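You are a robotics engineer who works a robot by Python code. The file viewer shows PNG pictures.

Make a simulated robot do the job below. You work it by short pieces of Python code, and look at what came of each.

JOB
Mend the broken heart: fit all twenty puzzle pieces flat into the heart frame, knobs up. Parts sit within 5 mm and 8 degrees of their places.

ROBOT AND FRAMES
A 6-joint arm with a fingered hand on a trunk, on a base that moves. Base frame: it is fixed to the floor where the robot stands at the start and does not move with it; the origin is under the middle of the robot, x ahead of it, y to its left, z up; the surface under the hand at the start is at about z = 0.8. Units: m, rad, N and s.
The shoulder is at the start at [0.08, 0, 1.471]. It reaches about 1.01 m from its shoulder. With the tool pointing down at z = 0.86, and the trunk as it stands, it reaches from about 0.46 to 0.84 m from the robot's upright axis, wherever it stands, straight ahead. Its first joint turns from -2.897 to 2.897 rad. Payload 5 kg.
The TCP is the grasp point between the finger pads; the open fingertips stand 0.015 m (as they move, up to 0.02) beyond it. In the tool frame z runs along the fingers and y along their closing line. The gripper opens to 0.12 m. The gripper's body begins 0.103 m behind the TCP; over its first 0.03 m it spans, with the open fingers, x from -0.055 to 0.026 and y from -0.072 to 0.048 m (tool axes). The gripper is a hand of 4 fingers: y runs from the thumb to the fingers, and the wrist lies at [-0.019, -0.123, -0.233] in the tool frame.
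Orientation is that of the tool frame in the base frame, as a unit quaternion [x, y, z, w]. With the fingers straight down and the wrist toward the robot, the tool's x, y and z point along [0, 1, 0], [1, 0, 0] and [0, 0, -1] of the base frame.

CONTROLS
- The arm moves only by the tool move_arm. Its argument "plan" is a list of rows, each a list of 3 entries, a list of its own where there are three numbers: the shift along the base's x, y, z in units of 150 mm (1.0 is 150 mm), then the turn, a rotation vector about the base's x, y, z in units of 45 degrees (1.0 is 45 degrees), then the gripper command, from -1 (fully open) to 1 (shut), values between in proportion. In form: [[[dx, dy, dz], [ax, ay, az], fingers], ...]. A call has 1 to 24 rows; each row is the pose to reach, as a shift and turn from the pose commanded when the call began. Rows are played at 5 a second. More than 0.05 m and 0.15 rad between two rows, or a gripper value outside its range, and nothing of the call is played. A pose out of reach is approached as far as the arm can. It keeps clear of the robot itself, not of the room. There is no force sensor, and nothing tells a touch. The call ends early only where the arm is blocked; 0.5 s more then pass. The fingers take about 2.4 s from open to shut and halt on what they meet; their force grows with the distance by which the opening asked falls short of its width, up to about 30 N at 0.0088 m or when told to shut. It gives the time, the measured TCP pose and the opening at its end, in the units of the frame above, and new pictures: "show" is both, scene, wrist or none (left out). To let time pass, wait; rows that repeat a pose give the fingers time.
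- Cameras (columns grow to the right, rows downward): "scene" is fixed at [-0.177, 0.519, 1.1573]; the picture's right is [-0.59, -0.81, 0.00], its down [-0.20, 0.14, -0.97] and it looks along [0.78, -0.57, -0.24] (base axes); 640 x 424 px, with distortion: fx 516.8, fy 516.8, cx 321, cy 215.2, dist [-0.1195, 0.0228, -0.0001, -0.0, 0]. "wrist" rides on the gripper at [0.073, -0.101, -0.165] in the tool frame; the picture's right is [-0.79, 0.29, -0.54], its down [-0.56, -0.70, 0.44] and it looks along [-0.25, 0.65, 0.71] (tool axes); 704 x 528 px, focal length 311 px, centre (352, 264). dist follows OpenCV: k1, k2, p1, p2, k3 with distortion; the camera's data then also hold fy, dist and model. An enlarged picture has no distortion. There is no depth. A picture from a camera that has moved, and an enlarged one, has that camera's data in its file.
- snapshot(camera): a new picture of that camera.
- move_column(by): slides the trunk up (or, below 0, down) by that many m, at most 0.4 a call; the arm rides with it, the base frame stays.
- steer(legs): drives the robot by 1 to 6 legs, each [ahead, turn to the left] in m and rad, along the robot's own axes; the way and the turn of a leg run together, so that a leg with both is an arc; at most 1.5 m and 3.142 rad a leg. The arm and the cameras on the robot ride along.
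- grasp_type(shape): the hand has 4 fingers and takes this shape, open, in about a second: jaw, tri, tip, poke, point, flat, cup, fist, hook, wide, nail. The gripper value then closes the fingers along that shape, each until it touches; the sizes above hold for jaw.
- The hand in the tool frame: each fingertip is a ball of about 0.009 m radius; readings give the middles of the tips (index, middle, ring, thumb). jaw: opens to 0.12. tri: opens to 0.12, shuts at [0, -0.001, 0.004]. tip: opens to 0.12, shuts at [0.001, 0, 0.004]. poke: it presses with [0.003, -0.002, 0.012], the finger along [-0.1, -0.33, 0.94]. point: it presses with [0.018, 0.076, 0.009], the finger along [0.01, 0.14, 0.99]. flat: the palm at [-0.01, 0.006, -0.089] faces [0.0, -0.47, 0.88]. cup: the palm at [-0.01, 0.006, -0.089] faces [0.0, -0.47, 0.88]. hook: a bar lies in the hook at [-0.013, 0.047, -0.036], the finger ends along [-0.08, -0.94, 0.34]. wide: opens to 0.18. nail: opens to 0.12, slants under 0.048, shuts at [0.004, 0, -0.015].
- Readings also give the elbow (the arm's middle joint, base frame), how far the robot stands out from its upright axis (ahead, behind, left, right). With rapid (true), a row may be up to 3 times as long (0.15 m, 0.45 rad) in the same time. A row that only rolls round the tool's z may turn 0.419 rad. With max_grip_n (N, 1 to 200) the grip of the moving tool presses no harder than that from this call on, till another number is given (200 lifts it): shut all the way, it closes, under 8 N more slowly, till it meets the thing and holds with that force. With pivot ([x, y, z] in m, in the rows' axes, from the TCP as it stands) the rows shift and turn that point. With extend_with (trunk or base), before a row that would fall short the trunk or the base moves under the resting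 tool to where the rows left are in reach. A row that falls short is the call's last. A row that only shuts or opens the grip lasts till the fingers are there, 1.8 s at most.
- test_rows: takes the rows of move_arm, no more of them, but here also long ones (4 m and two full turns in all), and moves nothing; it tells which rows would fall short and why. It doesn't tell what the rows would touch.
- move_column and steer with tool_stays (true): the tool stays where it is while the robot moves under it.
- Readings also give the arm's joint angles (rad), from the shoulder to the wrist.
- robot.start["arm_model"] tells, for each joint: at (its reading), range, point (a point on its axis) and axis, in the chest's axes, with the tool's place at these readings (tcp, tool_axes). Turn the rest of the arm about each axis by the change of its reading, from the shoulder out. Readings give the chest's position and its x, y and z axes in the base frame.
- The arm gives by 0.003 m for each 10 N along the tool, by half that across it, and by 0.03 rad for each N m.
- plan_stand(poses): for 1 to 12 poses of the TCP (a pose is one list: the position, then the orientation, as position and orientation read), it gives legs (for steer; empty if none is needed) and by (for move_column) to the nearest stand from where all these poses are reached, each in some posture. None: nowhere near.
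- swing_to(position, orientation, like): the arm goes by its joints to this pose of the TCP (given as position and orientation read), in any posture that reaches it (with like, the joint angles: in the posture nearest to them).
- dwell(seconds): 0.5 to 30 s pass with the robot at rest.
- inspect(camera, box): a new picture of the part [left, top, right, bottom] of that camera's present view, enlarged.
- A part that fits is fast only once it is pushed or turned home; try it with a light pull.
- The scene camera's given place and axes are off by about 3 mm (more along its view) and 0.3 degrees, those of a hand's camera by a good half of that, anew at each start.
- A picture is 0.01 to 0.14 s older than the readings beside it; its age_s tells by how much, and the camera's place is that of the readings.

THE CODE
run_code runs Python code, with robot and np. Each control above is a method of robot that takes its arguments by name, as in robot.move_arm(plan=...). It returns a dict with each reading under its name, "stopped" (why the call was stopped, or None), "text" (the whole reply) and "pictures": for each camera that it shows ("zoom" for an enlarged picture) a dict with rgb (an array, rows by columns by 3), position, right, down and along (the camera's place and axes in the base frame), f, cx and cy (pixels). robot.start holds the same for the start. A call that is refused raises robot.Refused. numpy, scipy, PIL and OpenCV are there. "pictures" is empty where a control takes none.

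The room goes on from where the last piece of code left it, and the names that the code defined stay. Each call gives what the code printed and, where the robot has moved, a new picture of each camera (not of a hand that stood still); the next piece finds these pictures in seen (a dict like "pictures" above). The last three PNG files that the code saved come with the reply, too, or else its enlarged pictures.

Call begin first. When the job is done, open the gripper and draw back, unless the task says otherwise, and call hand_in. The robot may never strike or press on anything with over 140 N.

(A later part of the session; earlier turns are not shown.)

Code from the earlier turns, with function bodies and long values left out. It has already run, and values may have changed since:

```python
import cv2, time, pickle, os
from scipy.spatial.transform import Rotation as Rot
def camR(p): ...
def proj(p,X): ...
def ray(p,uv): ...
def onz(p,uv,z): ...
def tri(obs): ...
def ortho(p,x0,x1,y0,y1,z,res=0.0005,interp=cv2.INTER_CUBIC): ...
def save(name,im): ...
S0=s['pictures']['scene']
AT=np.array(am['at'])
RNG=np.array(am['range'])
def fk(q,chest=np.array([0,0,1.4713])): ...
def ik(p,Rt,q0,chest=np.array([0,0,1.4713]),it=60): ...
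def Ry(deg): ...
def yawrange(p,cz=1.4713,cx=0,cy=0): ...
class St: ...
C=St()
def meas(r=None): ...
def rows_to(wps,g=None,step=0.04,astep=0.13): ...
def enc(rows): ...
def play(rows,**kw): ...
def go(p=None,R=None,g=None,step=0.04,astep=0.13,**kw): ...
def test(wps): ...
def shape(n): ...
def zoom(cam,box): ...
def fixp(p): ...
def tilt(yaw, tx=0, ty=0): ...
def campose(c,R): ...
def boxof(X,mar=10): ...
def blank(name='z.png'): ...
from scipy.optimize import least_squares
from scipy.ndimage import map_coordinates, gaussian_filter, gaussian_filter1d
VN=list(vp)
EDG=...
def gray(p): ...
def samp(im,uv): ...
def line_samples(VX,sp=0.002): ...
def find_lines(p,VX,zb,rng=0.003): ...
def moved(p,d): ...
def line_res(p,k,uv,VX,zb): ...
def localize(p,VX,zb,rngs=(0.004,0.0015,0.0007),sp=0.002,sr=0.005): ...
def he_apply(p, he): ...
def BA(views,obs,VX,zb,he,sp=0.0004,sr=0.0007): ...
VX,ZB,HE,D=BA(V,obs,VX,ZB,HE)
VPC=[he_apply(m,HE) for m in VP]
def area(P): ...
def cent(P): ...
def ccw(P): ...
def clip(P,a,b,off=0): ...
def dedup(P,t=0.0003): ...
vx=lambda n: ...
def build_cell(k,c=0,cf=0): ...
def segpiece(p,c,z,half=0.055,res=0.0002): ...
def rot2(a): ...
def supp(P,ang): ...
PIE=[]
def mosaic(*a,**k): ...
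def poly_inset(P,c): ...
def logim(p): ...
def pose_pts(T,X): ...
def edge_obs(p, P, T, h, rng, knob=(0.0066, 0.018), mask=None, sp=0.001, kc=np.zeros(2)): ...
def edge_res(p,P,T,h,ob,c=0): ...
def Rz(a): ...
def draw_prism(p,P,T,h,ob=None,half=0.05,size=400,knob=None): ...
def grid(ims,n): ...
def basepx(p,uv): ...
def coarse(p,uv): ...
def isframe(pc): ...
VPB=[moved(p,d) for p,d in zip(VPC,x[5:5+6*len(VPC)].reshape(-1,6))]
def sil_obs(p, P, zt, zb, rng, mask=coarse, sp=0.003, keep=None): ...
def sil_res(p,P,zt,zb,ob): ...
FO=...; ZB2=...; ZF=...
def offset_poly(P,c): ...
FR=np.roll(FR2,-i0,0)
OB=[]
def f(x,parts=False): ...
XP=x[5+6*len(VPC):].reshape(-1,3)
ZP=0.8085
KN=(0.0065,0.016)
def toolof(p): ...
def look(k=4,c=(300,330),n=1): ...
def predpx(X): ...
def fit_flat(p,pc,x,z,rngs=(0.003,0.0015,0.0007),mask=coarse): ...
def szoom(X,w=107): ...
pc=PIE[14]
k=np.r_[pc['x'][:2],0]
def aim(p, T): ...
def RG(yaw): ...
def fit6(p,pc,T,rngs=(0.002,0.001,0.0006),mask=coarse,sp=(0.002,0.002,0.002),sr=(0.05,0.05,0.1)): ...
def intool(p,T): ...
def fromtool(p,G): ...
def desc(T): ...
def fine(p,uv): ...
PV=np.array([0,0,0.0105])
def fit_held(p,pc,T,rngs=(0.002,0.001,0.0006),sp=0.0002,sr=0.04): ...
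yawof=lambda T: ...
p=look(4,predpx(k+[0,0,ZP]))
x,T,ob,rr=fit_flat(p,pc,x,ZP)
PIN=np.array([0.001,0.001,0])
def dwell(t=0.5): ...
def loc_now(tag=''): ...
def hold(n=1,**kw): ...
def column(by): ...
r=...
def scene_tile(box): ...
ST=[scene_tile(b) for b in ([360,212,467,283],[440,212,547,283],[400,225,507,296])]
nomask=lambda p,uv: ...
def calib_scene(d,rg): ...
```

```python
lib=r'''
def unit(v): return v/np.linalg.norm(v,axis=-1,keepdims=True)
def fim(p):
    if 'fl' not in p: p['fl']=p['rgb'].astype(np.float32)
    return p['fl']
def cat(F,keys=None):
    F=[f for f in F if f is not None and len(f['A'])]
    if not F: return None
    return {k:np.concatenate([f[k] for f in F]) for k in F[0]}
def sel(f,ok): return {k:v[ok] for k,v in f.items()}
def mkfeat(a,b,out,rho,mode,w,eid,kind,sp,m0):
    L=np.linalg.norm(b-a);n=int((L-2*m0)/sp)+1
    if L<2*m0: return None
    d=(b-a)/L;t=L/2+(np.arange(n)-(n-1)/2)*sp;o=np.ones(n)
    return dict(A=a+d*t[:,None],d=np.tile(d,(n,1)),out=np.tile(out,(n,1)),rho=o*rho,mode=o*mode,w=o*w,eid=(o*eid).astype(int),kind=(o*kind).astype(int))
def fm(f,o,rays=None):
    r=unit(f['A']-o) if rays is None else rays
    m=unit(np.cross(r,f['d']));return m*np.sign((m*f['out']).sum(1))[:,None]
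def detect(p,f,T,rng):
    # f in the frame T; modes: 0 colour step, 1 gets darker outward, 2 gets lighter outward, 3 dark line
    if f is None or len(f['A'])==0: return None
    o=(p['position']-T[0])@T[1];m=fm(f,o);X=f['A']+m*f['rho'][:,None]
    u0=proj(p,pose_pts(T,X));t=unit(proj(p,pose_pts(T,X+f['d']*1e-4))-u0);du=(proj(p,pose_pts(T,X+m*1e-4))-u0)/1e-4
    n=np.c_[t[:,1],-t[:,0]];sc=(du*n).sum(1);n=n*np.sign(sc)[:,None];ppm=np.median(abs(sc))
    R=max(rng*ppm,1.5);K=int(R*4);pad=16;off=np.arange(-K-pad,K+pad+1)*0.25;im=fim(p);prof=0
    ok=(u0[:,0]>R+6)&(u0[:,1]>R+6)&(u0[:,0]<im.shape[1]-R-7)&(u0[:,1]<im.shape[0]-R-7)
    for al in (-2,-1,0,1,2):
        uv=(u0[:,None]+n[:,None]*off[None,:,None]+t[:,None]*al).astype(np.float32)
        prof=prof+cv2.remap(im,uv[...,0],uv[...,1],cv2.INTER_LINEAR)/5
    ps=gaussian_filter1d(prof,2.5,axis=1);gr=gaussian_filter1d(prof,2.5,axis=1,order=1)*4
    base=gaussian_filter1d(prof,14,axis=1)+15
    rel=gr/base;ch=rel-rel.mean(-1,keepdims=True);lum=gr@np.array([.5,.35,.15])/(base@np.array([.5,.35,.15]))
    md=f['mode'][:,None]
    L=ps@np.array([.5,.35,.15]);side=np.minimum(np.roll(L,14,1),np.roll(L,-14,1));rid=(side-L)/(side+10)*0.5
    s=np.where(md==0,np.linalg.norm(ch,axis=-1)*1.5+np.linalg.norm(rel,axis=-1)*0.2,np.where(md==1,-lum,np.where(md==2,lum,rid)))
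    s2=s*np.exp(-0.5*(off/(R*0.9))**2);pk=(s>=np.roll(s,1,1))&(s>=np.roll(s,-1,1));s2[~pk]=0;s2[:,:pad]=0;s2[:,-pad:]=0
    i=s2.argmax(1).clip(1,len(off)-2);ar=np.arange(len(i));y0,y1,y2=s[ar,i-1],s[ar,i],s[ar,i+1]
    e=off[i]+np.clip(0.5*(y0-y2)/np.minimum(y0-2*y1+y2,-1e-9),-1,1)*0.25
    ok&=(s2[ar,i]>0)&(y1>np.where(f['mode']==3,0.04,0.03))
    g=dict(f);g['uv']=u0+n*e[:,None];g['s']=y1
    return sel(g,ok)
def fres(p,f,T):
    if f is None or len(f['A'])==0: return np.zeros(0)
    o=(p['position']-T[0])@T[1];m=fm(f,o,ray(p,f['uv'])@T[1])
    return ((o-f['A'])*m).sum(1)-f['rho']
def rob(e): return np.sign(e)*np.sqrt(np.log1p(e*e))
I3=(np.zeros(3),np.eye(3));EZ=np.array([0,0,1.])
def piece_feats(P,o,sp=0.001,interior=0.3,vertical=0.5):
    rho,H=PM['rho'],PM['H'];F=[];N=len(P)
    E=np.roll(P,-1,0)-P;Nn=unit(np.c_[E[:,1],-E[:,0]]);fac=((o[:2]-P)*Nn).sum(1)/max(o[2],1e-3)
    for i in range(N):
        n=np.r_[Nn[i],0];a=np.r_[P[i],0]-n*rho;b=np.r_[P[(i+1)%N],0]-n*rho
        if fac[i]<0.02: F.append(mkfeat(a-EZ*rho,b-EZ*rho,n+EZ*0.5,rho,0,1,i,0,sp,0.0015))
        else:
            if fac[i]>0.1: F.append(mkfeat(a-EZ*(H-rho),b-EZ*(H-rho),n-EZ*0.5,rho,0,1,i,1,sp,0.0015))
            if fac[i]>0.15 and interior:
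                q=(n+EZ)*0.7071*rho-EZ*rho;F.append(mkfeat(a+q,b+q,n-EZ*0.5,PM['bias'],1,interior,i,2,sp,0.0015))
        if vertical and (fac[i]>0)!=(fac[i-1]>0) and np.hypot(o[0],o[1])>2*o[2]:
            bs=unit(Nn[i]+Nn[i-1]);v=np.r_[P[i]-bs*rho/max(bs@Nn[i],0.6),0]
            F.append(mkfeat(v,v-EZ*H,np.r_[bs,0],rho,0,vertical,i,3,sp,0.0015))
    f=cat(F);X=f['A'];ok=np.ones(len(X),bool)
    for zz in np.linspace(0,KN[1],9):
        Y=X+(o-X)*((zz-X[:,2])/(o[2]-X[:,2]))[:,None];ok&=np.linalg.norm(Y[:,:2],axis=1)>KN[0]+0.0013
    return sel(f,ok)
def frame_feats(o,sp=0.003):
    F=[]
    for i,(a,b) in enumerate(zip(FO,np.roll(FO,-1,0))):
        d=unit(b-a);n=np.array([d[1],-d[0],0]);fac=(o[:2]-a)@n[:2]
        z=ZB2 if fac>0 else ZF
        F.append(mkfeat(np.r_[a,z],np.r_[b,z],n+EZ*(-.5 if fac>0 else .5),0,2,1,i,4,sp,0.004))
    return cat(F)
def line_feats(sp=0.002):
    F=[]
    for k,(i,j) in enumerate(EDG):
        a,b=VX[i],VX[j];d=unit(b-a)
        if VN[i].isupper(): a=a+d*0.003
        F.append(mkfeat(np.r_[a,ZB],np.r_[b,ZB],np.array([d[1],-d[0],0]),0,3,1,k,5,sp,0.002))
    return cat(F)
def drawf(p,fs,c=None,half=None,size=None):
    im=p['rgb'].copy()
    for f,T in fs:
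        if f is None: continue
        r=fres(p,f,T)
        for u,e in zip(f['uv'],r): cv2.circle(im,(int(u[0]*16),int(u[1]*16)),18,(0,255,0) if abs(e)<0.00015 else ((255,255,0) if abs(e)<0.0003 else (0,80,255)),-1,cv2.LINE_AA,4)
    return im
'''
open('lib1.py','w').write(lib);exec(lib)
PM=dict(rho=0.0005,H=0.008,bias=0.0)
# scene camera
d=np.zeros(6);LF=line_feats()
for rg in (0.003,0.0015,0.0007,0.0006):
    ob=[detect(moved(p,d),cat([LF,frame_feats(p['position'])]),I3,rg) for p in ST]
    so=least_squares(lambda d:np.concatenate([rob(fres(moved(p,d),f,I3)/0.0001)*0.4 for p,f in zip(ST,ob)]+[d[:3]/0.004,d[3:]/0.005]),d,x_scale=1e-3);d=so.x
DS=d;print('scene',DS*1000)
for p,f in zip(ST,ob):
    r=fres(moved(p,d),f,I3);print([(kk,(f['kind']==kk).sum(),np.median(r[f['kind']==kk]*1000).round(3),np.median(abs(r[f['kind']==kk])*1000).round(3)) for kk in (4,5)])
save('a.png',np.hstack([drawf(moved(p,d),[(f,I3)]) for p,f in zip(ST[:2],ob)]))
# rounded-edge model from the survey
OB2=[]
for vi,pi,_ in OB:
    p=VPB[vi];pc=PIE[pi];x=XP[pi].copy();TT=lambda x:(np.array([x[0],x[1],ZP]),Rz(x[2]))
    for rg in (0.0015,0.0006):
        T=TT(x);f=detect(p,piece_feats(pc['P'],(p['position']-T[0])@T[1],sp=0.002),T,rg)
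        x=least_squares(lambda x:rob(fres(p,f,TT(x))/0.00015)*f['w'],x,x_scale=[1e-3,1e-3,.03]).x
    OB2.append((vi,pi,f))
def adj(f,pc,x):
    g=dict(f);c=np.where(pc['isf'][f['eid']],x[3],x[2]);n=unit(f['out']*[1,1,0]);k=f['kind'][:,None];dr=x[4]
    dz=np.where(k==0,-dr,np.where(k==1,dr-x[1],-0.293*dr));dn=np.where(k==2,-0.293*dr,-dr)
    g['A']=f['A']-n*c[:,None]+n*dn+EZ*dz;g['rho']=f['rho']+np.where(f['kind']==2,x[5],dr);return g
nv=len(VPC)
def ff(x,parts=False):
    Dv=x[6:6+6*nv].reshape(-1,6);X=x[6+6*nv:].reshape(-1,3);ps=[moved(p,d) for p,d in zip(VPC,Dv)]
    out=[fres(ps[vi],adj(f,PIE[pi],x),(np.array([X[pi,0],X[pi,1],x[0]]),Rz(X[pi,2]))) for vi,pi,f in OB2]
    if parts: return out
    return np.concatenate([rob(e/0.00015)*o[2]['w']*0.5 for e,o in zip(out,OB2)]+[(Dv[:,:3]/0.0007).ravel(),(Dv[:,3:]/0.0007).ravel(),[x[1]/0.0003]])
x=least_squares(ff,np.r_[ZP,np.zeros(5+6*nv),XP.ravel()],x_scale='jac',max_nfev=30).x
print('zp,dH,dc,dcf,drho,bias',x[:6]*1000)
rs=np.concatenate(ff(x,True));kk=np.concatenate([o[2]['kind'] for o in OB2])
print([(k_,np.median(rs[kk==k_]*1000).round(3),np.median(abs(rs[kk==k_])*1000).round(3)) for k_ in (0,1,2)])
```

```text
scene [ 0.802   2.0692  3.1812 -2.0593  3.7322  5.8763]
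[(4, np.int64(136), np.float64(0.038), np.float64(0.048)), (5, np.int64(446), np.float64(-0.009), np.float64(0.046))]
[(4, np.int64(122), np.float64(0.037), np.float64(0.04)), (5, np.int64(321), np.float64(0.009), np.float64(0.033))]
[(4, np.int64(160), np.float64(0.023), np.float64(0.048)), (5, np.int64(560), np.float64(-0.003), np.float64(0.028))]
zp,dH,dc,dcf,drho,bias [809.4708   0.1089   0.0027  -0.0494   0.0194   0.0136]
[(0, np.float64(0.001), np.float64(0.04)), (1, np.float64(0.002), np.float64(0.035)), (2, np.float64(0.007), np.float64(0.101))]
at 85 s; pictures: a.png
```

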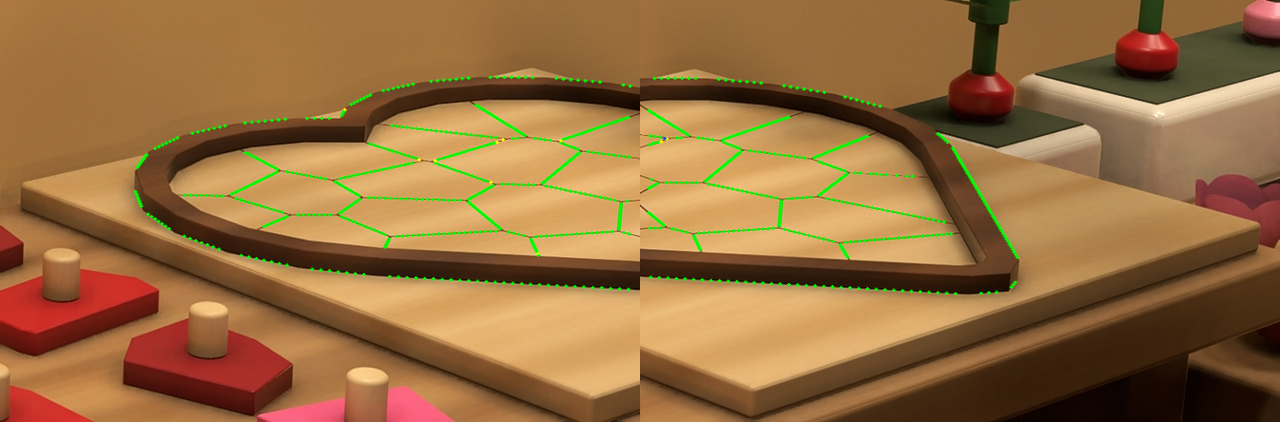

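```python
ZP=0.8094
p=look(2,(200,380));pl=localize(p,VX,ZB,rngs=(0.003,0.0006))[0]
dl=np.r_[pl['position']-p['position'],Rot.from_matrix(camR(pl).T@camR(p)).as_rotvec()]
ims=[]
for X in ([0.60,-0.233,ZB],[0.632,-0.36,ZB],[0.47,-0.305,ZB],[0.44,-0.385,ZB]):
    q=moved(look(6,predpx(X)),dl)
    o=ortho(q,X[0]-0.0175,X[0]+0.0175,X[1]-0.0175,X[1]+0.0175,ZB,0.00005);o=(255*(o/255.)**0.7).astype(np.uint8)
    for z,col in ((ZB,(0,255,0)),(ZF,(0,255,255))):
        pts=np.concatenate([np.linspace(a,b,max(2,int(np.linalg.norm(b-a)/0.002))) for a,b in zip(FR,np.roll(FR,-1,0))])
        Y=onz(q,proj(q,np.c_[pts,np.full(len(pts),z)]),ZB)
        for y in Y: 
            u=((X[1]+0.0175-y[1])/0.00005,(X[0]+0.0175-y[0])/0.00005)
            if max(map(abs,u))<800: cv2.circle(o,(int(u[0]),int(u[1])),1,col,-1)
    ims.append(o)
save('a.png',grid(ims,2));print(pl['position'])
```

```text
[ 0.4532 -0.2925  1.1331]
at 85 s; pictures: a.png
```

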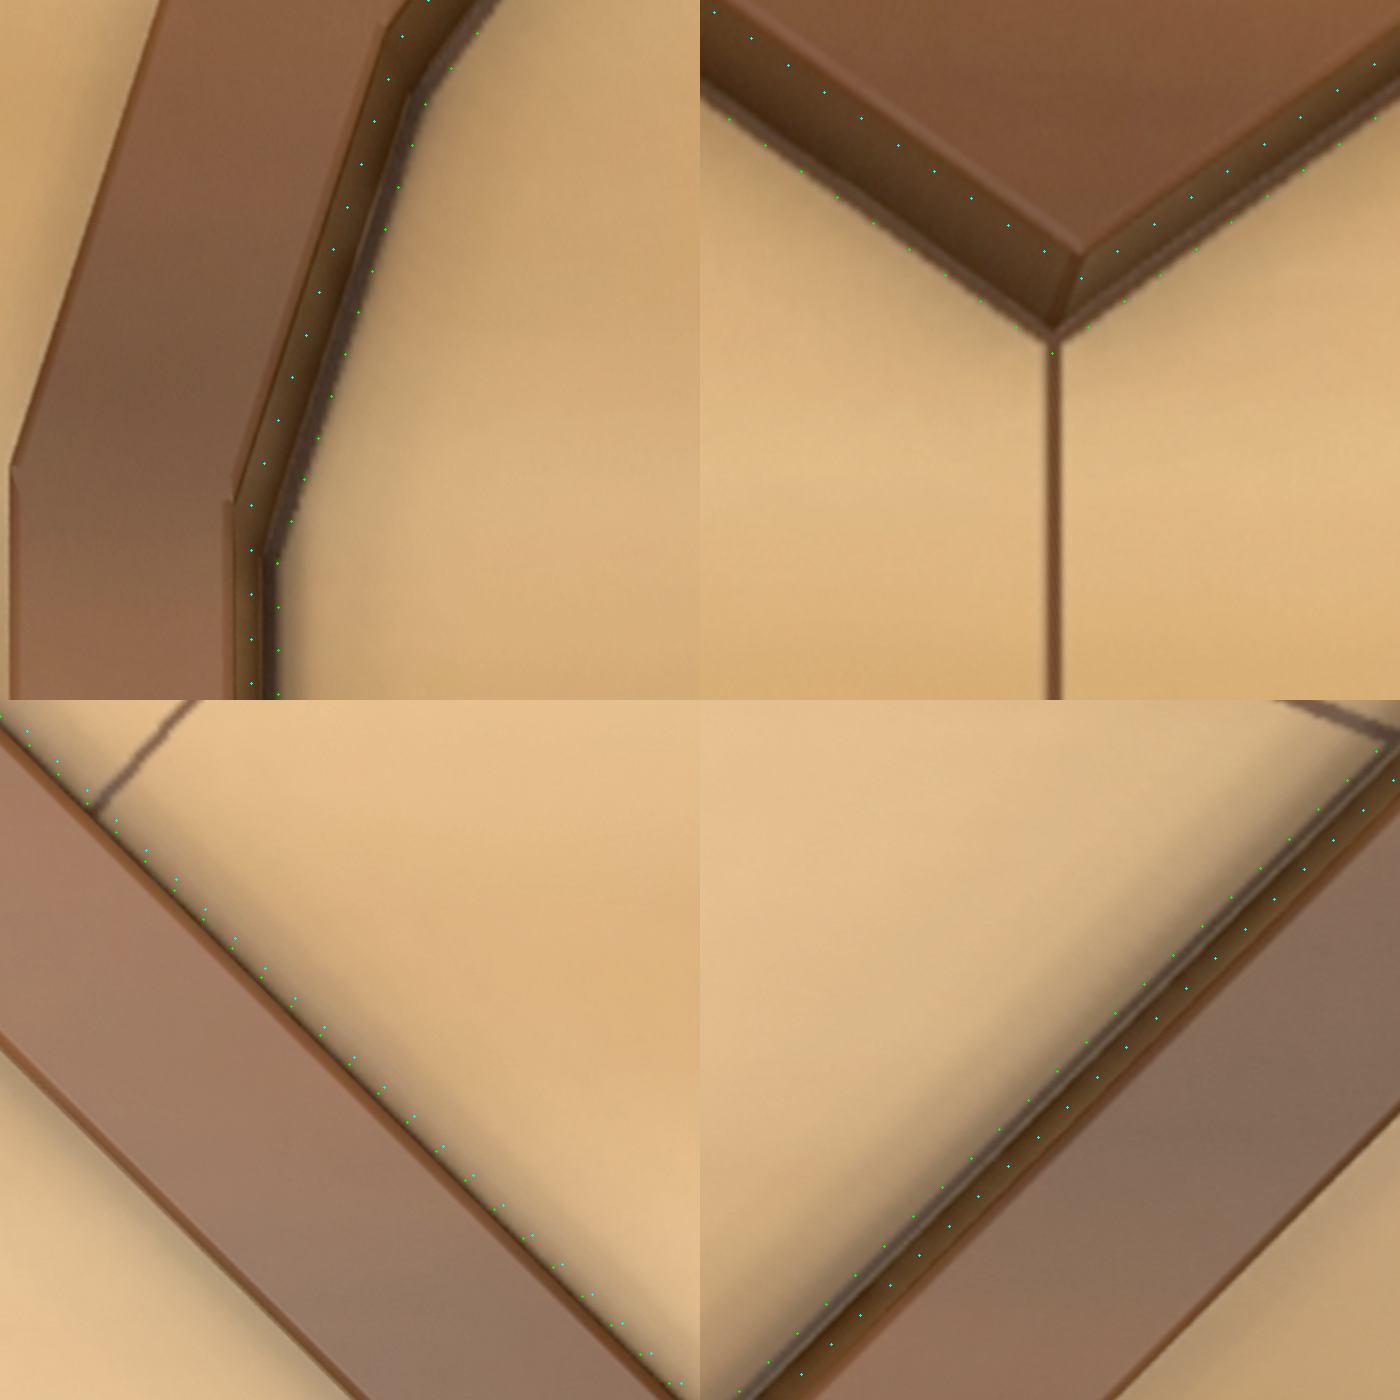

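```python
WALL=0.712
def wall_ok(x,yaw):
    R=Ry(yaw);pts=[((-0.06,0.05),0),((0.029,0.052),0),((0.0745,-0.101),0.03),((-0.019,-0.123),0.06),((-0.06,-0.08),0),((0.029,-0.08),0)]
    return max(x+R[0,0]*a+R[0,1]*b+r_ for (a,b),r_ in pts)<=WALL
def knob_gap(xy,yaw,others):
    if not len(others): return 1
    d=(np.array(others)-xy)@Ry(yaw)[:2,:2]
    return (np.hypot(d[:,0],np.maximum(abs(d[:,1])-0.024,0))-0.016).min()
def reach(xy,z,cz):
    ch=np.array([0,0,cz]);out={}
    for sg in (1,-1):
        q,e=ik(np.array([0.55,xy[1],0.9]),Ry(-20),AT,ch)
        for y in range(-20,sg*96,sg*5):
            ok=True
            for zz in (z+0.045,z):
                q,e=ik(np.r_[xy,zz],RG(y),q,ch);mg=np.minimum(q-RNG[:,0],RNG[:,1]-q)[[0,1,3,4,5,6]].min()
                ok&=(e<1e-3)&(mg>0.08)&(abs(q[5])>0.3)
            out[y]=ok
    return out
YS=list(range(-90,91,5));CZ=1.44
for i,pc in enumerate(PIE):
    a=reach(pc['x'][:2],0.825,CZ);b=reach(pc['goal'],0.837,CZ);oth=[q['goal'] for q in PIE if q is not pc]
    pc['pickY']=[y for y in YS if a[y] and wall_ok(pc['x'][0],y)]
    pc['placeY']=[y for y in YS if b[y] and wall_ok(pc['goal'][0],y) and y<=(15 if pc['goal'][1]<-0.4 else 50) and y>=-75]
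    print('%2d c%2d turn %4d'%(i,pc['cell'],-np.degrees(pc['x'][2])),''.join('#' if y in pc['pickY'] else '.' for y in YS),' ',''.join(('#' if knob_gap(pc['goal'],y,oth)>0.003 else 'k') if y in pc['placeY'] else '.' for y in YS))
```

```text
0 c 3 turn  147 .....###.........###.................   ...kkkkkkkk###########...............
 1 c 0 turn   21 ....###################...........##.   ...############kkkkkkkkkkk###........
 2 c 4 turn  -26 ....###################...........##.   ...##############kkkkk...............
 3 c 6 turn   39 ....###################...........##.   ...##########kkkkkkkkk...............
 4 c17 turn    9 ....###################...........##.   ...#################kk...............
 5 c10 turn -129 ...##################################   ...##########################........
 6 c12 turn   88 ...##################################   ...################kkkk######........
 7 c14 turn -162 .####################################   ...kk##########kkkkkkkkkkk###........
 8 c 8 turn  102 #####################################   ...kkk#######################........
 9 c 5 turn -180 ####################################.   ...##########kkkkkkkkk...............
10 c 2 turn   15 ......###############################   ...kkkkkkkk######kkkkkkkk#...........
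11 c15 turn  -16 .....################################   ...#####kkk#######kkk########........
12 c16 turn   16 ...##################################   ...##############kkkkkkkkk##.........
13 c 9 turn -132 ###################################..   ...##########################........
14 c 1 turn   69 #################################....   ...###############kkk########........
15 c13 turn   89 ........#############################   ...kk##############kkkk######........
16 c18 turn -138 .......##############################   ...##########################........
17 c19 turn  -29 ....################################.   ...#####kkk#kkkk#############........
18 c 7 turn -152 .################################....   ...kkk################...............
19 c11 turn  144 ##############################.......   ...#########kkkk#############........
at 85 s; pictures: none, as the robot has not moved
```

```python
lib=r'''
ZPL=ZB+0.008
def yawof(T): return np.arctan2(T[1][1,0],T[1][0,0])
def flatT(x,z): return (np.array([x[0],x[1],z]),Rz(x[2]))
def wpoly(pc,x): return pc['P']@rot2(x[2]).T+x[:2]
HX0,HY0,HRES=0.38,-0.53,0.00025
def hmap(skip=None):
    Hm=np.zeros((1240,1320),np.float32);px=lambda P:np.round((np.asarray(P)[...,::-1]-[HY0,HX0])/HRES*16).astype(np.int32)
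    cv2.fillPoly(Hm,[px(FO)],ZF,shift=4);cv2.fillPoly(Hm,[px(FIN)],0,shift=4)
    for q in PIE:
        if q.get('placed') and q is not skip:
            cv2.fillPoly(Hm,[px(wpoly(q,q['x']))],ZPL,shift=4);cv2.circle(Hm,tuple(map(int,px(q['x'][:2]))),int(0.0075/HRES*16),ZPL+0.017,-1,shift=4)
    return Hm
def hat(Hm,X):
    i=np.round((X[...,0]-HX0)/HRES).astype(int).clip(0,Hm.shape[0]-1);j=np.round((X[...,1]-HY0)/HRES).astype(int).clip(0,Hm.shape[1]-1);return Hm[i,j]
def hidden(Hm,X,o,z0=0.0003):
    h=np.zeros(len(X),bool)
    for dz in np.arange(z0,0.026,0.0005):
        Y=X+(o-X)*(dz/(o[2]-X[:,2]))[:,None];h|=hat(Hm,Y)>Y[:,2]+0.0002
    return h
def behind(p,uv,pc,T,mar=0.0015):
    X=np.r_[np.c_[pc['P'],0*pc['P'][:,0]],np.c_[pc['P'],0*pc['P'][:,0]-0.008],[[0,0,0.02]]]
    h=cv2.convexHull(proj(p,pose_pts(T,X)).astype(np.float32));m=mar*p['f']/np.linalg.norm(T[0]-p['position'])
    return np.array([cv2.pointPolygonTest(h,(float(a),float(b)),True)>-m for a,b in uv],bool)
def handmask(p,uv): return fine(p,uv) if C.g>0.9 else coarse(p,uv)|fine(p,uv)
def locate(p,held=None,G=None,rngs=(0.003,0.001,0.0005),d0=None):
    o=p['position'];f0=cat([LF,frame_feats(o,0.002)]);Hm=hmap()
    Hd=cv2.dilate(Hm,np.ones((5,5),np.uint8));f0=sel(f0,~(hidden(Hd,f0['A'],o)&(f0['kind']==5))&~(hidden(Hm,f0['A']+f0['out']*[.001,.001,0],o)&(f0['kind']==4)))
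    d=np.zeros(6) if d0 is None else d0
    for rg in rngs:
        q=moved(p,d);f=detect(q,f0,I3,rg);ok=~handmask(q,f['uv'])
        if held is not None: ok&=~behind(q,f['uv'],held,fromtool(q,G))
        f=sel(f,ok)
        so=least_squares(lambda d:np.r_[rob(fres(moved(p,d),f,I3)/0.00007)*0.5,d[:3]/0.0015,d[3:]/0.002],d,x_scale=1e-3);d=so.x
    q=moved(p,d);r=fres(q,f,I3);q['d']=d;q['lf']=f
    cov=np.linalg.inv(so.jac.T@so.jac);v=toolof(q)[0]-q['position'];Jt=np.c_[np.eye(3),-np.array([[0,-v[2],v[1]],[v[2],0,-v[0]],[-v[1],v[0],0]])]
    q['q']=(int((abs(r)<0.00015).sum()),len(r),float(np.sqrt(np.diag(Jt@cov@Jt.T)).max()*1000))
    if q['q'][0]<60 or q['q'][0]<0.6*len(r): print('  weak localisation',q['q'])
    return q
def pfeat(p,pc,T,sp=0.001,**k): return piece_feats(pc['P'],(p['position']-T[0])@T[1],sp,**k)
def fitflat(p,pc,x,z,rngs=(0.003,0.0012,0.0006)):
    x0=np.array(x,float)
    for rg in rngs:
        T=flatT(x,z);f=detect(p,pfeat(p,pc,T),T,rg);f=sel(f,~handmask(p,f['uv']))
        x=least_squares(lambda x:np.r_[rob(fres(p,f,flatT(x,z))/max(0.00012,rg/6))*f['w'],(x-x0)/[.01,.01,.3]],x,x_scale=[1e-3,1e-3,.03]).x
    r=fres(p,f,flatT(x,z));return x,f,r
def fingers_hide(p,uv,tp,tR):
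    # scene camera: are these pixels on the two pinching fingers?
    rr=ray(p,uv);h=np.zeros(len(uv),bool)
    for sg in (1,-1):
        for t in np.linspace(0,1,8):
            c=tp+tR@(np.array([0.001,0.001+sg*(0.0155+0.02*t),0.004-0.04*t]))-p['position']
            h|=np.linalg.norm(c-rr*(rr@c)[:,None],axis=1)<0.0125
    return h
def sview(X):
    uv=proj(S0,X);return moved(scene_tile([uv[0]-53.3,uv[1]-35.3,uv[0]+53.4,uv[1]+35.3]),DS)
def fitjoint(pw,ps,pc,T,rngs=(0.003,0.0015,0.0007,0.0005),sp=0.002,sr=0.06):
    piv=T[0]+T[1]@PV;tp,tR=toolof(pw)
    def TT(d):
        R=Rot.from_rotvec(d[3:]).as_matrix()@T[1]; return piv+d[:3]-R@PV,R
    d=np.zeros(6);fs=None
    for rg in rngs:
        Tn=TT(d);fw=detect(pw,pfeat(pw,pc,Tn),Tn,rg);fw=sel(fw,~handmask(pw,fw['uv']))
        if ps is not None:
            fs=detect(ps,pfeat(ps,pc,Tn,0.0015),Tn,rg);fs=sel(fs,~fingers_hide(ps,fs['uv'],tp,tR))
        s_=max(0.0001,rg/6)
        def f(d):
            Tn=TT(d);return np.r_[rob(fres(pw,fw,Tn)/s_)*fw['w']*0.5,rob(fres(ps,fs,Tn)/s_)*fs['w']*0.5 if ps is not None else [],d[:3]/sp,d[3:]/sr]
        d=least_squares(f,d,x_scale=[1e-3]*3+[.03]*3).x
    Tn=TT(d);rw=fres(pw,fw,Tn);rs=fres(ps,fs,Tn) if ps is not None else np.zeros(0)
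    return Tn,fw,fs,(int((abs(rw)<0.00015).sum()),len(rw),int((abs(rs)<0.0002).sum()),len(rs))
def look(k=4,c=(300,330),n=1):
    w,h=704/k*n,528/k*n
    return he_apply(mosaic((c[0]-w/2,c[1]-h/2,c[0]+w/2-1e-4,c[1]+h/2-1e-4),k),HE)
ZTR=0.885;GO=0.62;ZG=0.8253
def travel(xy,R,z,g=None):
    zt=max(ZTR,z);w=[]
    if C.p[2]<zt-0.003: w.append((np.r_[C.p[:2],zt],C.R,None,0.015))
    w.append((np.r_[xy,zt],R,g,0.035))
    if z<zt-1e-4: w.append((np.r_[xy,z],R,None,0.015))
    t=test([(a[0],a[1]) for a in w])
    if 'every row is in reach' not in t: raise RuntimeError(t)
    return play(rows_to(w))
def setchest(z=None):
    by=(z or CZ)-C.last['chest position'][2]
    if abs(by)>0.006: column(by)
def pick(i,yaw):
    pc=PIE[i];R=RG(yaw);z=ZPL if pc.get('placed') else pc.get('z',ZP);dz=z-ZP
    assert wall_ok(pc['x'][0],yaw)
    travel(pc['x'][:2]-(R@PIN)[:2],R,0.853+dz,g=GO);dwell(0.5)
    p=look(4,predpx(np.r_[pc['x'][:2],z]));x,f,r=fitflat(p,pc,pc['x'],z,(0.004,0.002,0.001,0.0006))
    good=(abs(r)<0.0003).mean();e=aim(p,flatT(x,z))
    print('pick',i,'yaw',yaw,'seen off',((x-pc['x'])*[1000,1000,57.3]).round(1),'fit %.2f of %d'%(good,len(r)),'aim',(e*1000).round(1))
    if good<0.6 or np.linalg.norm(e)>0.006: save('err.png',drawf(p,[(f,flatT(x,z))]));raise RuntimeError('piece not seen well')
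    t=C.p+e*0.7;t[2]=ZG+dz;go(t,step=0.009)
    for it in range(7):
        dwell(0.5);p=look(4,(335,340));x,f,r=fitflat(p,pc,x,z);e=aim(p,flatT(x,z));et=R.T@e;zt=0.5*toolof(p)[0][2]+0.25*(C.p[2]+meas()[0][2])
        if abs(et[0])<0.0008 and abs(et[1])<0.0013: break
        go(C.p+e*0.7+[0,0,0.0008*(-1)**it])
    if abs(zt-ZG-dz)>0.0007: column(ZG+dz-zt)
    r=go(g=1,max_grip_n=8);dwell(0.5)
    p=look(4,(335,340));x2,f,rr=fitflat(p,pc,x,z);G=intool(p,flatT(x2,z));pc['x']=x2;pc['placed']=False
    print('  tries',it+1,'off',(et*1000).round(1),'z %.4f'%zt,'width',C.last['width'],'in tool',(G[0]*1000).round(1),'fit %.2f'%(abs(rr)<0.0003).mean())
    if not 0.004<C.last['width']<0.016: raise RuntimeError('odd width')
    go(C.p+[0,0,0.024],step=0.008);dwell(0.5)
    p=look(4,(335,340));T0=fromtool(p,G);T,fw,_,q=fitjoint(p,None,pc,T0,sp=0.0003,sr=0.05)
    print('  lifted',desc(T),q);C.G=intool(p,T);C.held=i;C.pic=drawf(p,[(fw,T)])
    if q[0]<0.5*q[1] or T[1][2,2]<0.99: save('err.png',C.pic);raise RuntimeError('odd hold')
STN=np.array([0.44,-0.25])
def hview():
    return look(2,(250,345))
def inhand(show=True):
    pc=PIE[C.held];dwell(1.0);q=locate(hview(),pc,C.G);pw=moved(look(5,(330,338)),q['d'])
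    T=fromtool(pw,C.G);ps=sview(T[0]);T,fw,fs,ql=fitjoint(pw,ps,pc,T);G=intool(pw,T)
    print('  in hand',desc(T),ql,'loc',q['q'],'dG',((G[0]-C.G[0])*1000).round(2));C.G=G
    a=drawf(pw,[(fw,T)]);b=drawf(ps,[(fs,T)]);C.pic=np.hstack([a[52:474,100:620],b[:,100:540]])
    if ql[0]<0.55*ql[1] or ql[2]<0.5*ql[3]: save('err.png',C.pic);raise RuntimeError('in-hand fit poor')
    return T
def level(T,yawgoal=0):
    return Rz(yawgoal)@T[1].T@C.R
def station(yawgoal=0):
    pc=PIE[C.held];T=(C.p+C.R@C.G[0],C.R@C.G[1]);R=Rz(yawgoal-yawof(T))@C.R
    travel(STN,R,0.846);setchest_keep()
    for it in range(3):
        T=inhand();err=Rot.from_matrix(Rz(yawgoal)@T[1].T).magnitude()
        if err<np.radians(0.6) and it>0: break
        if it<2: go(R=level(T,yawgoal))
    return T
def setchest_keep(): pass
'''
open('lib2.py','w').write(lib);exec(lib)
FIN=offset_poly(ccw(FR),-0.0009)
setchest();print(C.p,C.last['chest position'])
pick(14,-70)
a=C.pic
T=station()
save('a.png',a);save('b.png',C.pic)
```

```text
[ 0.53   -0.4     0.9399] [0.0001, 0.0006, 1.4434]
pick 14 yaw -70 seen off [ 0.2 -1.   0.1] fit 0.94 of 145 aim [ 3.4 -3.4  0. ]
  tries 2 off [ 0.4 -0.2 -0. ] z 0.8286 width 0.0089 in tool [ 0.7 -0.7 15.7] fit 0.83
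  lifted [ 498.42 -147.46  833.77] mm, tilt [-0.13  0.64] yaw -69.30 (92, 112, 0, 0)
  in hand [ 435.92 -248.15  832.75] mm, tilt [-0.56 -0.4 ] yaw -1.70 (121, 142, 113, 151) loc (87, 87, 0.3464795271482595) dG [ 1.34 -0.25 -0.5 ]
  in hand [ 436.89 -248.5   832.72] mm, tilt [-0.04  0.39] yaw -0.69 (89, 113, 122, 149) loc (85, 85, 0.33227775594059306) dG [-0.02 -0.07 -0.1 ]
  in hand [ 437.06 -248.43  833.62] mm, tilt [-0.23  0.13] yaw 1.33 (120, 142, 115, 149) loc (86, 86, 0.30568406814496396) dG [-0.04  0.07 -0.  ]
at 103 s; pictures: scene, wrist, a.png, b.png
```

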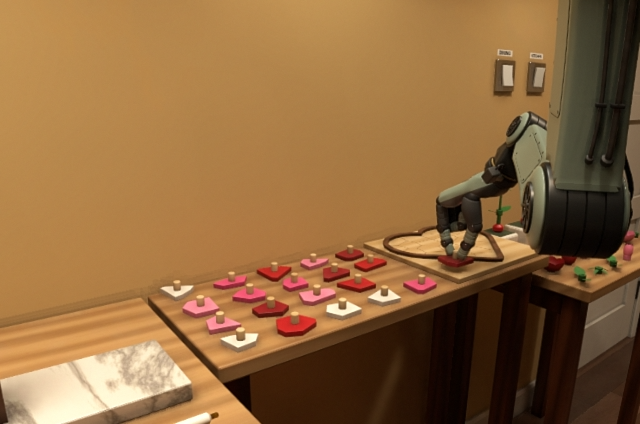

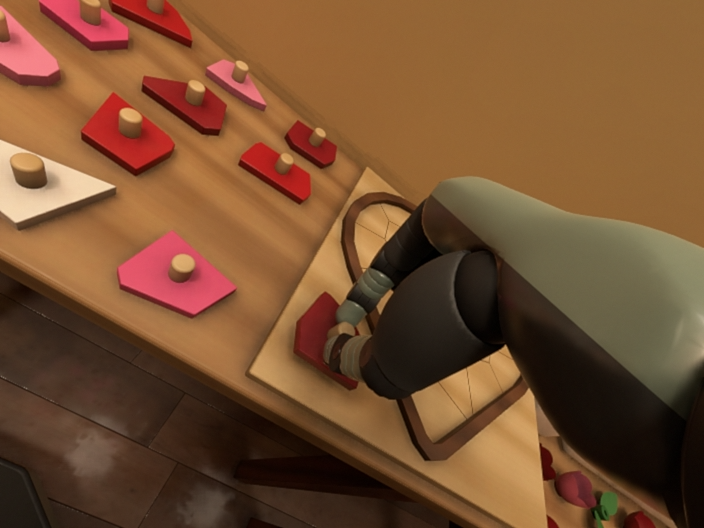

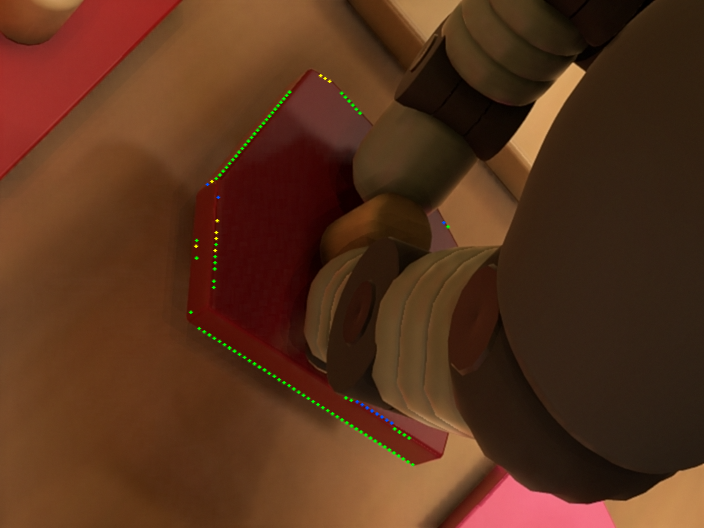

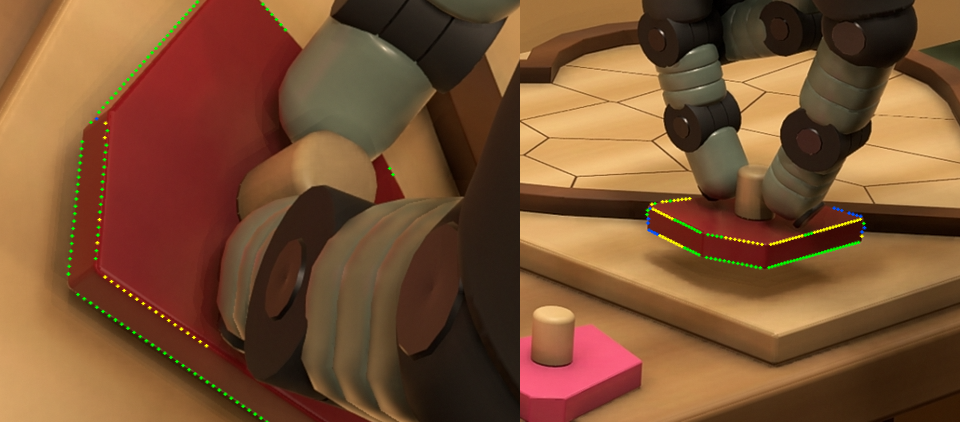

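```python
lib=r'''
def sync(p,g=0.7):
    tp,tR=toolof(p);C.p=C.p+g*(tp-C.p);C.R=Rot.from_rotvec(g*Rot.from_matrix(tR@C.R.T).as_rotvec()).as_matrix()@C.R
def sepn(A,B):
    # separation of two convex polygons (negative: overlap)
    def one(A,B):
        E=np.roll(A,-1,0)-A;N=unit(np.c_[E[:,1],-E[:,0]]);return ((B[None]-A[:,None])*N[:,None]).sum(-1).min(1).max()
    return max(one(A,B),one(B,A))
def framegap(W):
    F=(FIN*1000).astype(np.float32)
    g=min(cv2.pointPolygonTest(F,(float(a),float(b)),True) for a,b in W*1000)
    n=FIN[np.argmin(np.linalg.norm(FIN-FR[0],axis=1))]*1000
    return min(g,-cv2.pointPolygonTest((W*1000).astype(np.float32),(float(n[0]),float(n[1])),True))/1000
def gaps(pc,x,future=False):
    W=wpoly(pc,x);g={'F':framegap(W)}
    for q in PIE:
        if q is pc or np.linalg.norm(q['goal']-pc['goal'])>0.08: continue
        if q.get('placed'): g[q['cell']]=sepn(W,wpoly(q,q['x']))
        elif future: g[-1-q['cell']]=sepn(W,wpoly(q,np.r_[q['goal'],0]))
    return {k:v for k,v in g.items() if v<0.004}
def target(pc):
    x0=np.r_[pc['goal'],0]
    def f(u):
        g=gaps(pc,x0+u*[.001,.001,.03],True);return np.log(sum(np.exp(-v/0.0002) for v in g.values()))*0.2+0.05*(u@u)
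    from scipy.optimize import minimize
    u=minimize(f,np.zeros(3),method='Nelder-Mead',options=dict(initial_simplex=np.r_[np.zeros((1,3)),np.eye(3)*0.3],xatol=0.01,fatol=0.002)).x
    return x0+u*[.001,.001,.03]
def xof(T):
    b=T[0]+T[1]@np.array([0,0,-0.008]);return np.r_[b[:2],yawof(T)]
def fmtg(g): return ' '.join('%s:%.2f'%(k,v*1000) for k,v in g.items())
def hover_meas(pc,refit=True):
    q=locate(hview(),pc,C.G);T=fromtool(q,C.G);C.q=q
    if refit:
        pw=moved(look(4,(335,340)),q['d']);T2,fw,_,ql=fitjoint(pw,None,pc,T,rngs=(0.0008,0.0005),sp=0.00005,sr=0.01);C.pic=drawf(pw,[(fw,T2)])
        return q,T,T2,ql
    return q,T,T,None
'''
open('lib3.py','w').write(lib);exec(lib)
pc=PIE[14];xt=target(pc);print(xt-np.r_[pc['goal'],0],fmtg(gaps(pc,xt,True)))
sync(locate(hview(),pc,C.G))
ZH=ZPL+0.012
tp=np.r_[xt[:2],ZH]-C.R@C.G[0];print(tp,wall_ok(tp[0],0))
travel(tp[:2],C.R,tp[2])
T=inhand();a=C.pic
for it in range(6):
    q,T,T2,ql=hover_meas(pc);tR=toolof(q)[1]
    print(it,'err',((xof(T)-xt)*[1000,1000,57.3]).round(2),'z',round((T[0][2]-ZH)*1000,2),'refit',((xof(T2)-xof(T))*[1000,1000,57.3]).round(2),ql,'hand-cmd',((toolof(q)[0]-C.p)*1000).round(2),np.degrees(Rot.from_matrix(tR@C.R.T).as_rotvec()).round(2),q['q'],C.last['joint angles'])
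    e=xt-xof(T);go(C.p+np.r_[e[:2]*0.5,0.5*(ZH-T[0][2])+0.0006*(-1)**it],Rz(e[2]*0.5)@C.R);dwell(1)
save('a.png',a);save('b.png',C.pic)
```

```text
[ 0. -0.  0.] F:0.89 -1:0.95 -15:0.96 -3:0.93 -16:0.95 -17:3.71
[ 0.6257 -0.3342  0.8482] True
  in hand [ 626.27 -333.23  833.03] mm, tilt [ 0.11 -0.12] yaw 1.67 (118, 139, 127, 153) loc (364, 364, 0.03377751115784763) dG [-0.24  0.21  0.11]
0 err [ 1.14 -0.99  1.67] z -0.03 refit [-0.05  0.   -0.01] (101, 136, 0, 0) hand-cmd [ 0.95 -0.8   0.07] [0.08 0.05 0.07] (364, 364, 0.03377999003742465) [0.707, 0.438, 0.0, 1.218, 0.468, -1.168, -0.815]
1 err [-0.47  0.12  0.67] z 0.87 refit [-0.15  0.03  0.01] (110, 134, 0, 0) hand-cmd [-0.13 -0.19  0.35] [ 0.09  0.03 -0.09] (361, 361, 0.03391469002993723) [0.705, 0.428, 0.0, 1.237, 0.457, -1.166, -0.791]
2 err [ 0.07 -0.4   0.67] z -0.38 refit [-0.15  0.02  0.  ] (109, 132, 0, 0) hand-cmd [ 0.18 -0.65  0.14] [0.09 0.04 0.24] (361, 361, 0.0342593239492242) [0.705, 0.429, 0.0, 1.23, 0.459, -1.162, -0.794]
3 err [-0.67  0.08  0.17] z 0.44 refit [-0.16  0.02 -0.02] (109, 133, 0, 0) hand-cmd [-0.53 -0.38  0.16] [0.1  0.06 0.08] (361, 361, 0.03430863863271669) [0.703, 0.424, 0.0, 1.241, 0.452, -1.162, -0.782]
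4 err [-0.7   0.12  0.17] z 0.45 refit [-0.16  0.02 -0.02] (108, 133, 0, 0) hand-cmd [-0.89 -0.3   0.99] [0.1  0.06 0.16] (361, 361, 0.0341712370647341) [0.703, 0.424, 0.0, 1.241, 0.452, -1.162, -0.782]
5 err [-0.24  0.4   0.17] z 0.82 refit [-0.16  0.02 -0.03] (107, 133, 0, 0) hand-cmd [-0.79  0.04  0.99] [0.1  0.05 0.25] (351, 351, 0.03450867527579223) [0.703, 0.426, 0.0, 1.241, 0.452, -1.162, -0.78]
at 116 s; pictures: scene, wrist, a.png, b.png
```

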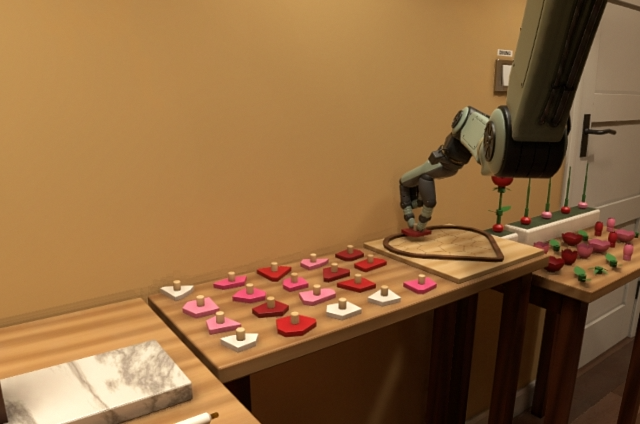

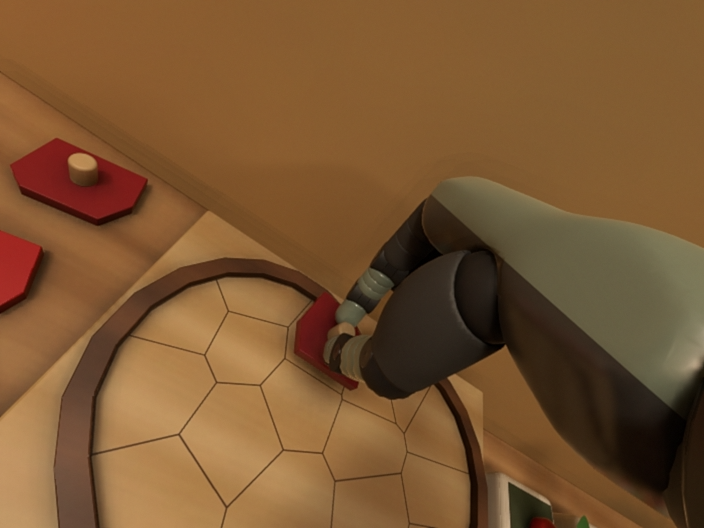

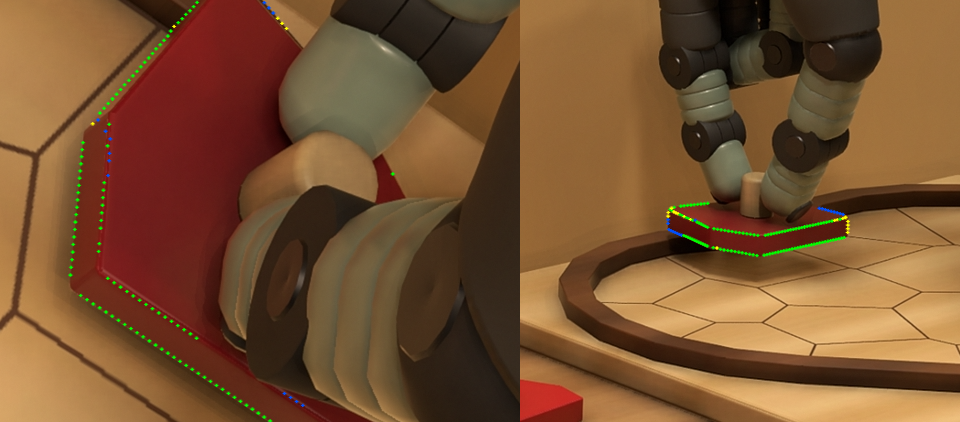

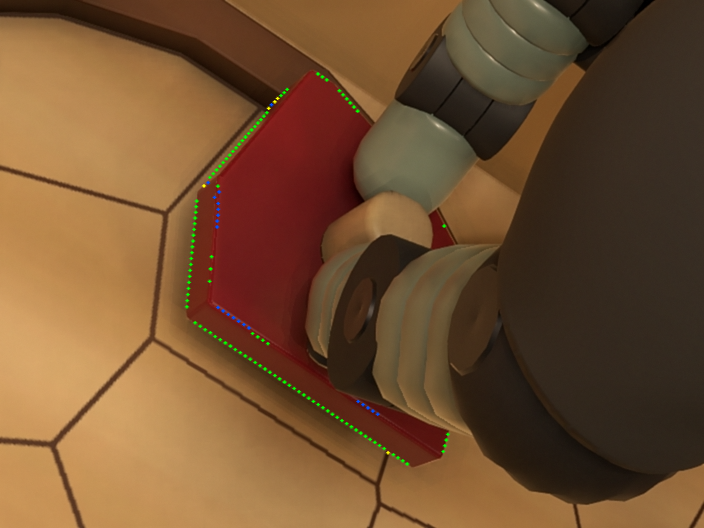

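```python
lib=r'''
def align(pc,xt,zh=None,tol=0.0003,n=30):
    zh=zh or ZH;best=min(gaps(pc,xt,True).values());log=[];errs=[]
    for it in range(n):
        q,T,_,_=hover_meas(pc,False);x=xof(T);e=xt-x
        dev=np.linalg.norm(wpoly(pc,x)-wpoly(pc,xt),axis=1).max();g=min(gaps(pc,x,True).values());log.append(round(dev*1000,2))
        tl=tol+max(0,it-6)*0.000015
        if g>best-tl and dev<2*tl and abs(T[0][2]-zh)<0.002: break
        k=1 if np.linalg.norm(e[:2])>0.0018 else 0.45
        R=C.R
        if abs(e[2])>np.radians(0.3): R=Rz(e[2]*(0.9 if abs(e[2])>np.radians(0.6) else 0.6))@R
        dz=np.clip(zh-T[0][2],-0.004,0.004);dz=0.6*dz+(0.0008 if dz>0 else -0.0008)
        go(C.p+np.r_[e[:2]*k,dz],R);dwell(1.0)
    else: raise RuntimeError('no alignment '+str(log))
    print('  aligned',log,'err',(-e*[1000,1000,57.3]).round(2),'tilt',np.degrees(T[1][:2,2]).round(1),'gaps',fmtg(gaps(pc,x)),q['q'])
    return T
def lower(pc,xt,T):
    ims=[]
    for stage in (0.0045,0.0002):
        column(ZPL+stage-T[0][2]);dwell(0.5)
        q,T,T2,ql=hover_meas(pc);ims.append(C.pic[40:480,120:560]);mv=(T2[0]-T[0])*1000;rot=np.degrees(Rot.from_matrix(T2[1]@T[1].T).magnitude())
        print('  down: height %.2f'%((T[0][2]-ZPL)*1000),'err',((xof(T)-xt)*[1000,1000,57.3]).round(2),'in-hand change',mv.round(2),'%.1f deg'%rot,ql[:2])
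        if rot>1.5 or ql[0]<0.4*ql[1]:
            save('err.png',np.hstack(ims));raise RuntimeError('piece may be caught')
    if T[0][2]-ZPL>0.0008: column(ZPL+0.0002-T[0][2])
    C.pic=np.hstack(ims);return T
def release(pc,x,z=None,up=0.03):
    play([(C.p,C.R,g) for g in (0.9,0.82,0.76,0.72,0.68,0.65,0.65,0.65)]);w=[C.last['width']]
    dwell(0.7);w.append(C.last['width']);C.held=None;pc['x']=np.array(x,float)
    go(C.p+[0,0,up],step=0.008);print('  released',w,C.last['width'])
def placed_feats(p,pc,x,Hm):
    T=flatT(x,ZPL);f=pfeat(p,pc,T,0.0012,interior=0.5,vertical=0);X=pose_pts(T,f['A']);n=unit(f['out']*[1,1,0])@T[1].T
    near=(hat(Hm,X+n*0.003)>0)|(hat(Hm,X+n*0.0045)>0)
    f['mode']=np.where(near&(f['kind']==0),1,f['mode'])
    ok=~hidden(Hm,X+[0,0,0.0006],p['position'],0.001)&~(near&(f['kind']==1))
    return sel(f,ok)
def fitplaced(p,pc,rngs=(0.0012,0.0006,0.0004)):
    x=pc['x'].copy();x0=x.copy();Hm=hmap(pc)
    for rg in rngs:
        T=flatT(x,ZPL);f=detect(p,placed_feats(p,pc,x,Hm),T,rg)
        if f is None: return x0,None,np.zeros(0),9
        f=sel(f,~handmask(p,f['uv']))
        if len(f['A'])<15: return x0,None,np.zeros(0),9
        so=least_squares(lambda x:np.r_[rob(fres(p,f,flatT(x,ZPL))/max(0.00012,rg/5))*f['w']*.5,(x-x0)/[.002,.002,.05]],x,x_scale=[1e-3,1e-3,.03]);x=so.x
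    sd=np.sqrt(np.diag(np.linalg.inv(so.jac.T@so.jac)))*[1000,1000,30]
    return x,f,fres(p,f,flatT(x,ZPL)),sd.max()
def survey(focus=None,move=True,quiet=True):
    if move:
        g=PIE[focus]['goal'] if focus is not None else np.array([0.55,-0.36])
        travel(np.array([np.clip(g[0]-0.04,0.47,0.56),np.clip(g[1]-0.07,-0.45,-0.36)]),RG(-30),0.91);dwell(1)
    pts=predpx(np.c_[FO,np.full(len(FO),ZF)]);box=(max(0,pts[:,0].min()-5),max(0,pts[:,1].min()-5),min(469,pts[:,0].max()+5),min(528,pts[:,1].max()+5))
    q=locate(he_apply(mosaic(box,3),HE));fs=[];out=[]
    for i,pc in enumerate(PIE):
        if not pc.get('placed'): continue
        x,f,r,sd=fitplaced(q,pc,(0.002,0.001,0.0006,0.0004) if i==focus else (0.0009,0.0005,0.0004));good=(abs(r)<0.00025).mean() if len(r) else 0
        mv=(x-pc['x'])*[1000,1000,57.3];use=good>0.7 and sd<0.1
        if use: pc['x']=x
        if f is not None: fs.append((f,flatT(x,ZPL)))
        if i==focus or not quiet or (abs(mv).max()>0.3 and use) or (sd<0.1 and not use): print('  cell',pc['cell'],'off goal',((x-np.r_[pc['goal'],0])*[1000,1000,57.3]).round(2),'moved',mv.round(2),'fit %.2f/%d sd %.2f'%(good,len(r),sd),'' if use else 'UNUSED',fmtg(gaps(pc,x)) if i==focus else '')
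    C.sv=q;C.svf=fs;sync(q);return q
def top(q,res=0.0004): return ortho(q,0.40,0.675,-0.51,-0.21,ZPL,res)
'''
open('lib4.py','w').write(lib);exec(lib)
T=align(pc,xt)
T=lower(pc,xt,T);save('a.png',C.pic)
release(pc,xof(T));pc['placed']=True
q=survey(14);save('b.png',top(q))
```

```text
aligned [np.float64(0.29)] err [-0.1  -0.09 -0.33] tilt [ 0.1 -0.1] gaps F:0.82 (359, 359, 0.03455277178667824)
  down: height 4.40 err [-0.21 -0.18 -0.33] in-hand change [-0.09  0.02  0.  ] 0.6 deg (118, 138)
  down: height 0.41 err [-0.19 -0.27 -0.33] in-hand change [0.02 0.01 0.01] 0.1 deg (130, 140)
  released [0.02, 0.0198] 0.0198
  cell 1 off goal [ 0.04 -0.35 -0.51] moved [ 0.23 -0.07 -0.17] fit 0.74/177 sd 0.07  F:0.55
at 126 s; pictures: scene, wrist, a.png, b.png
```

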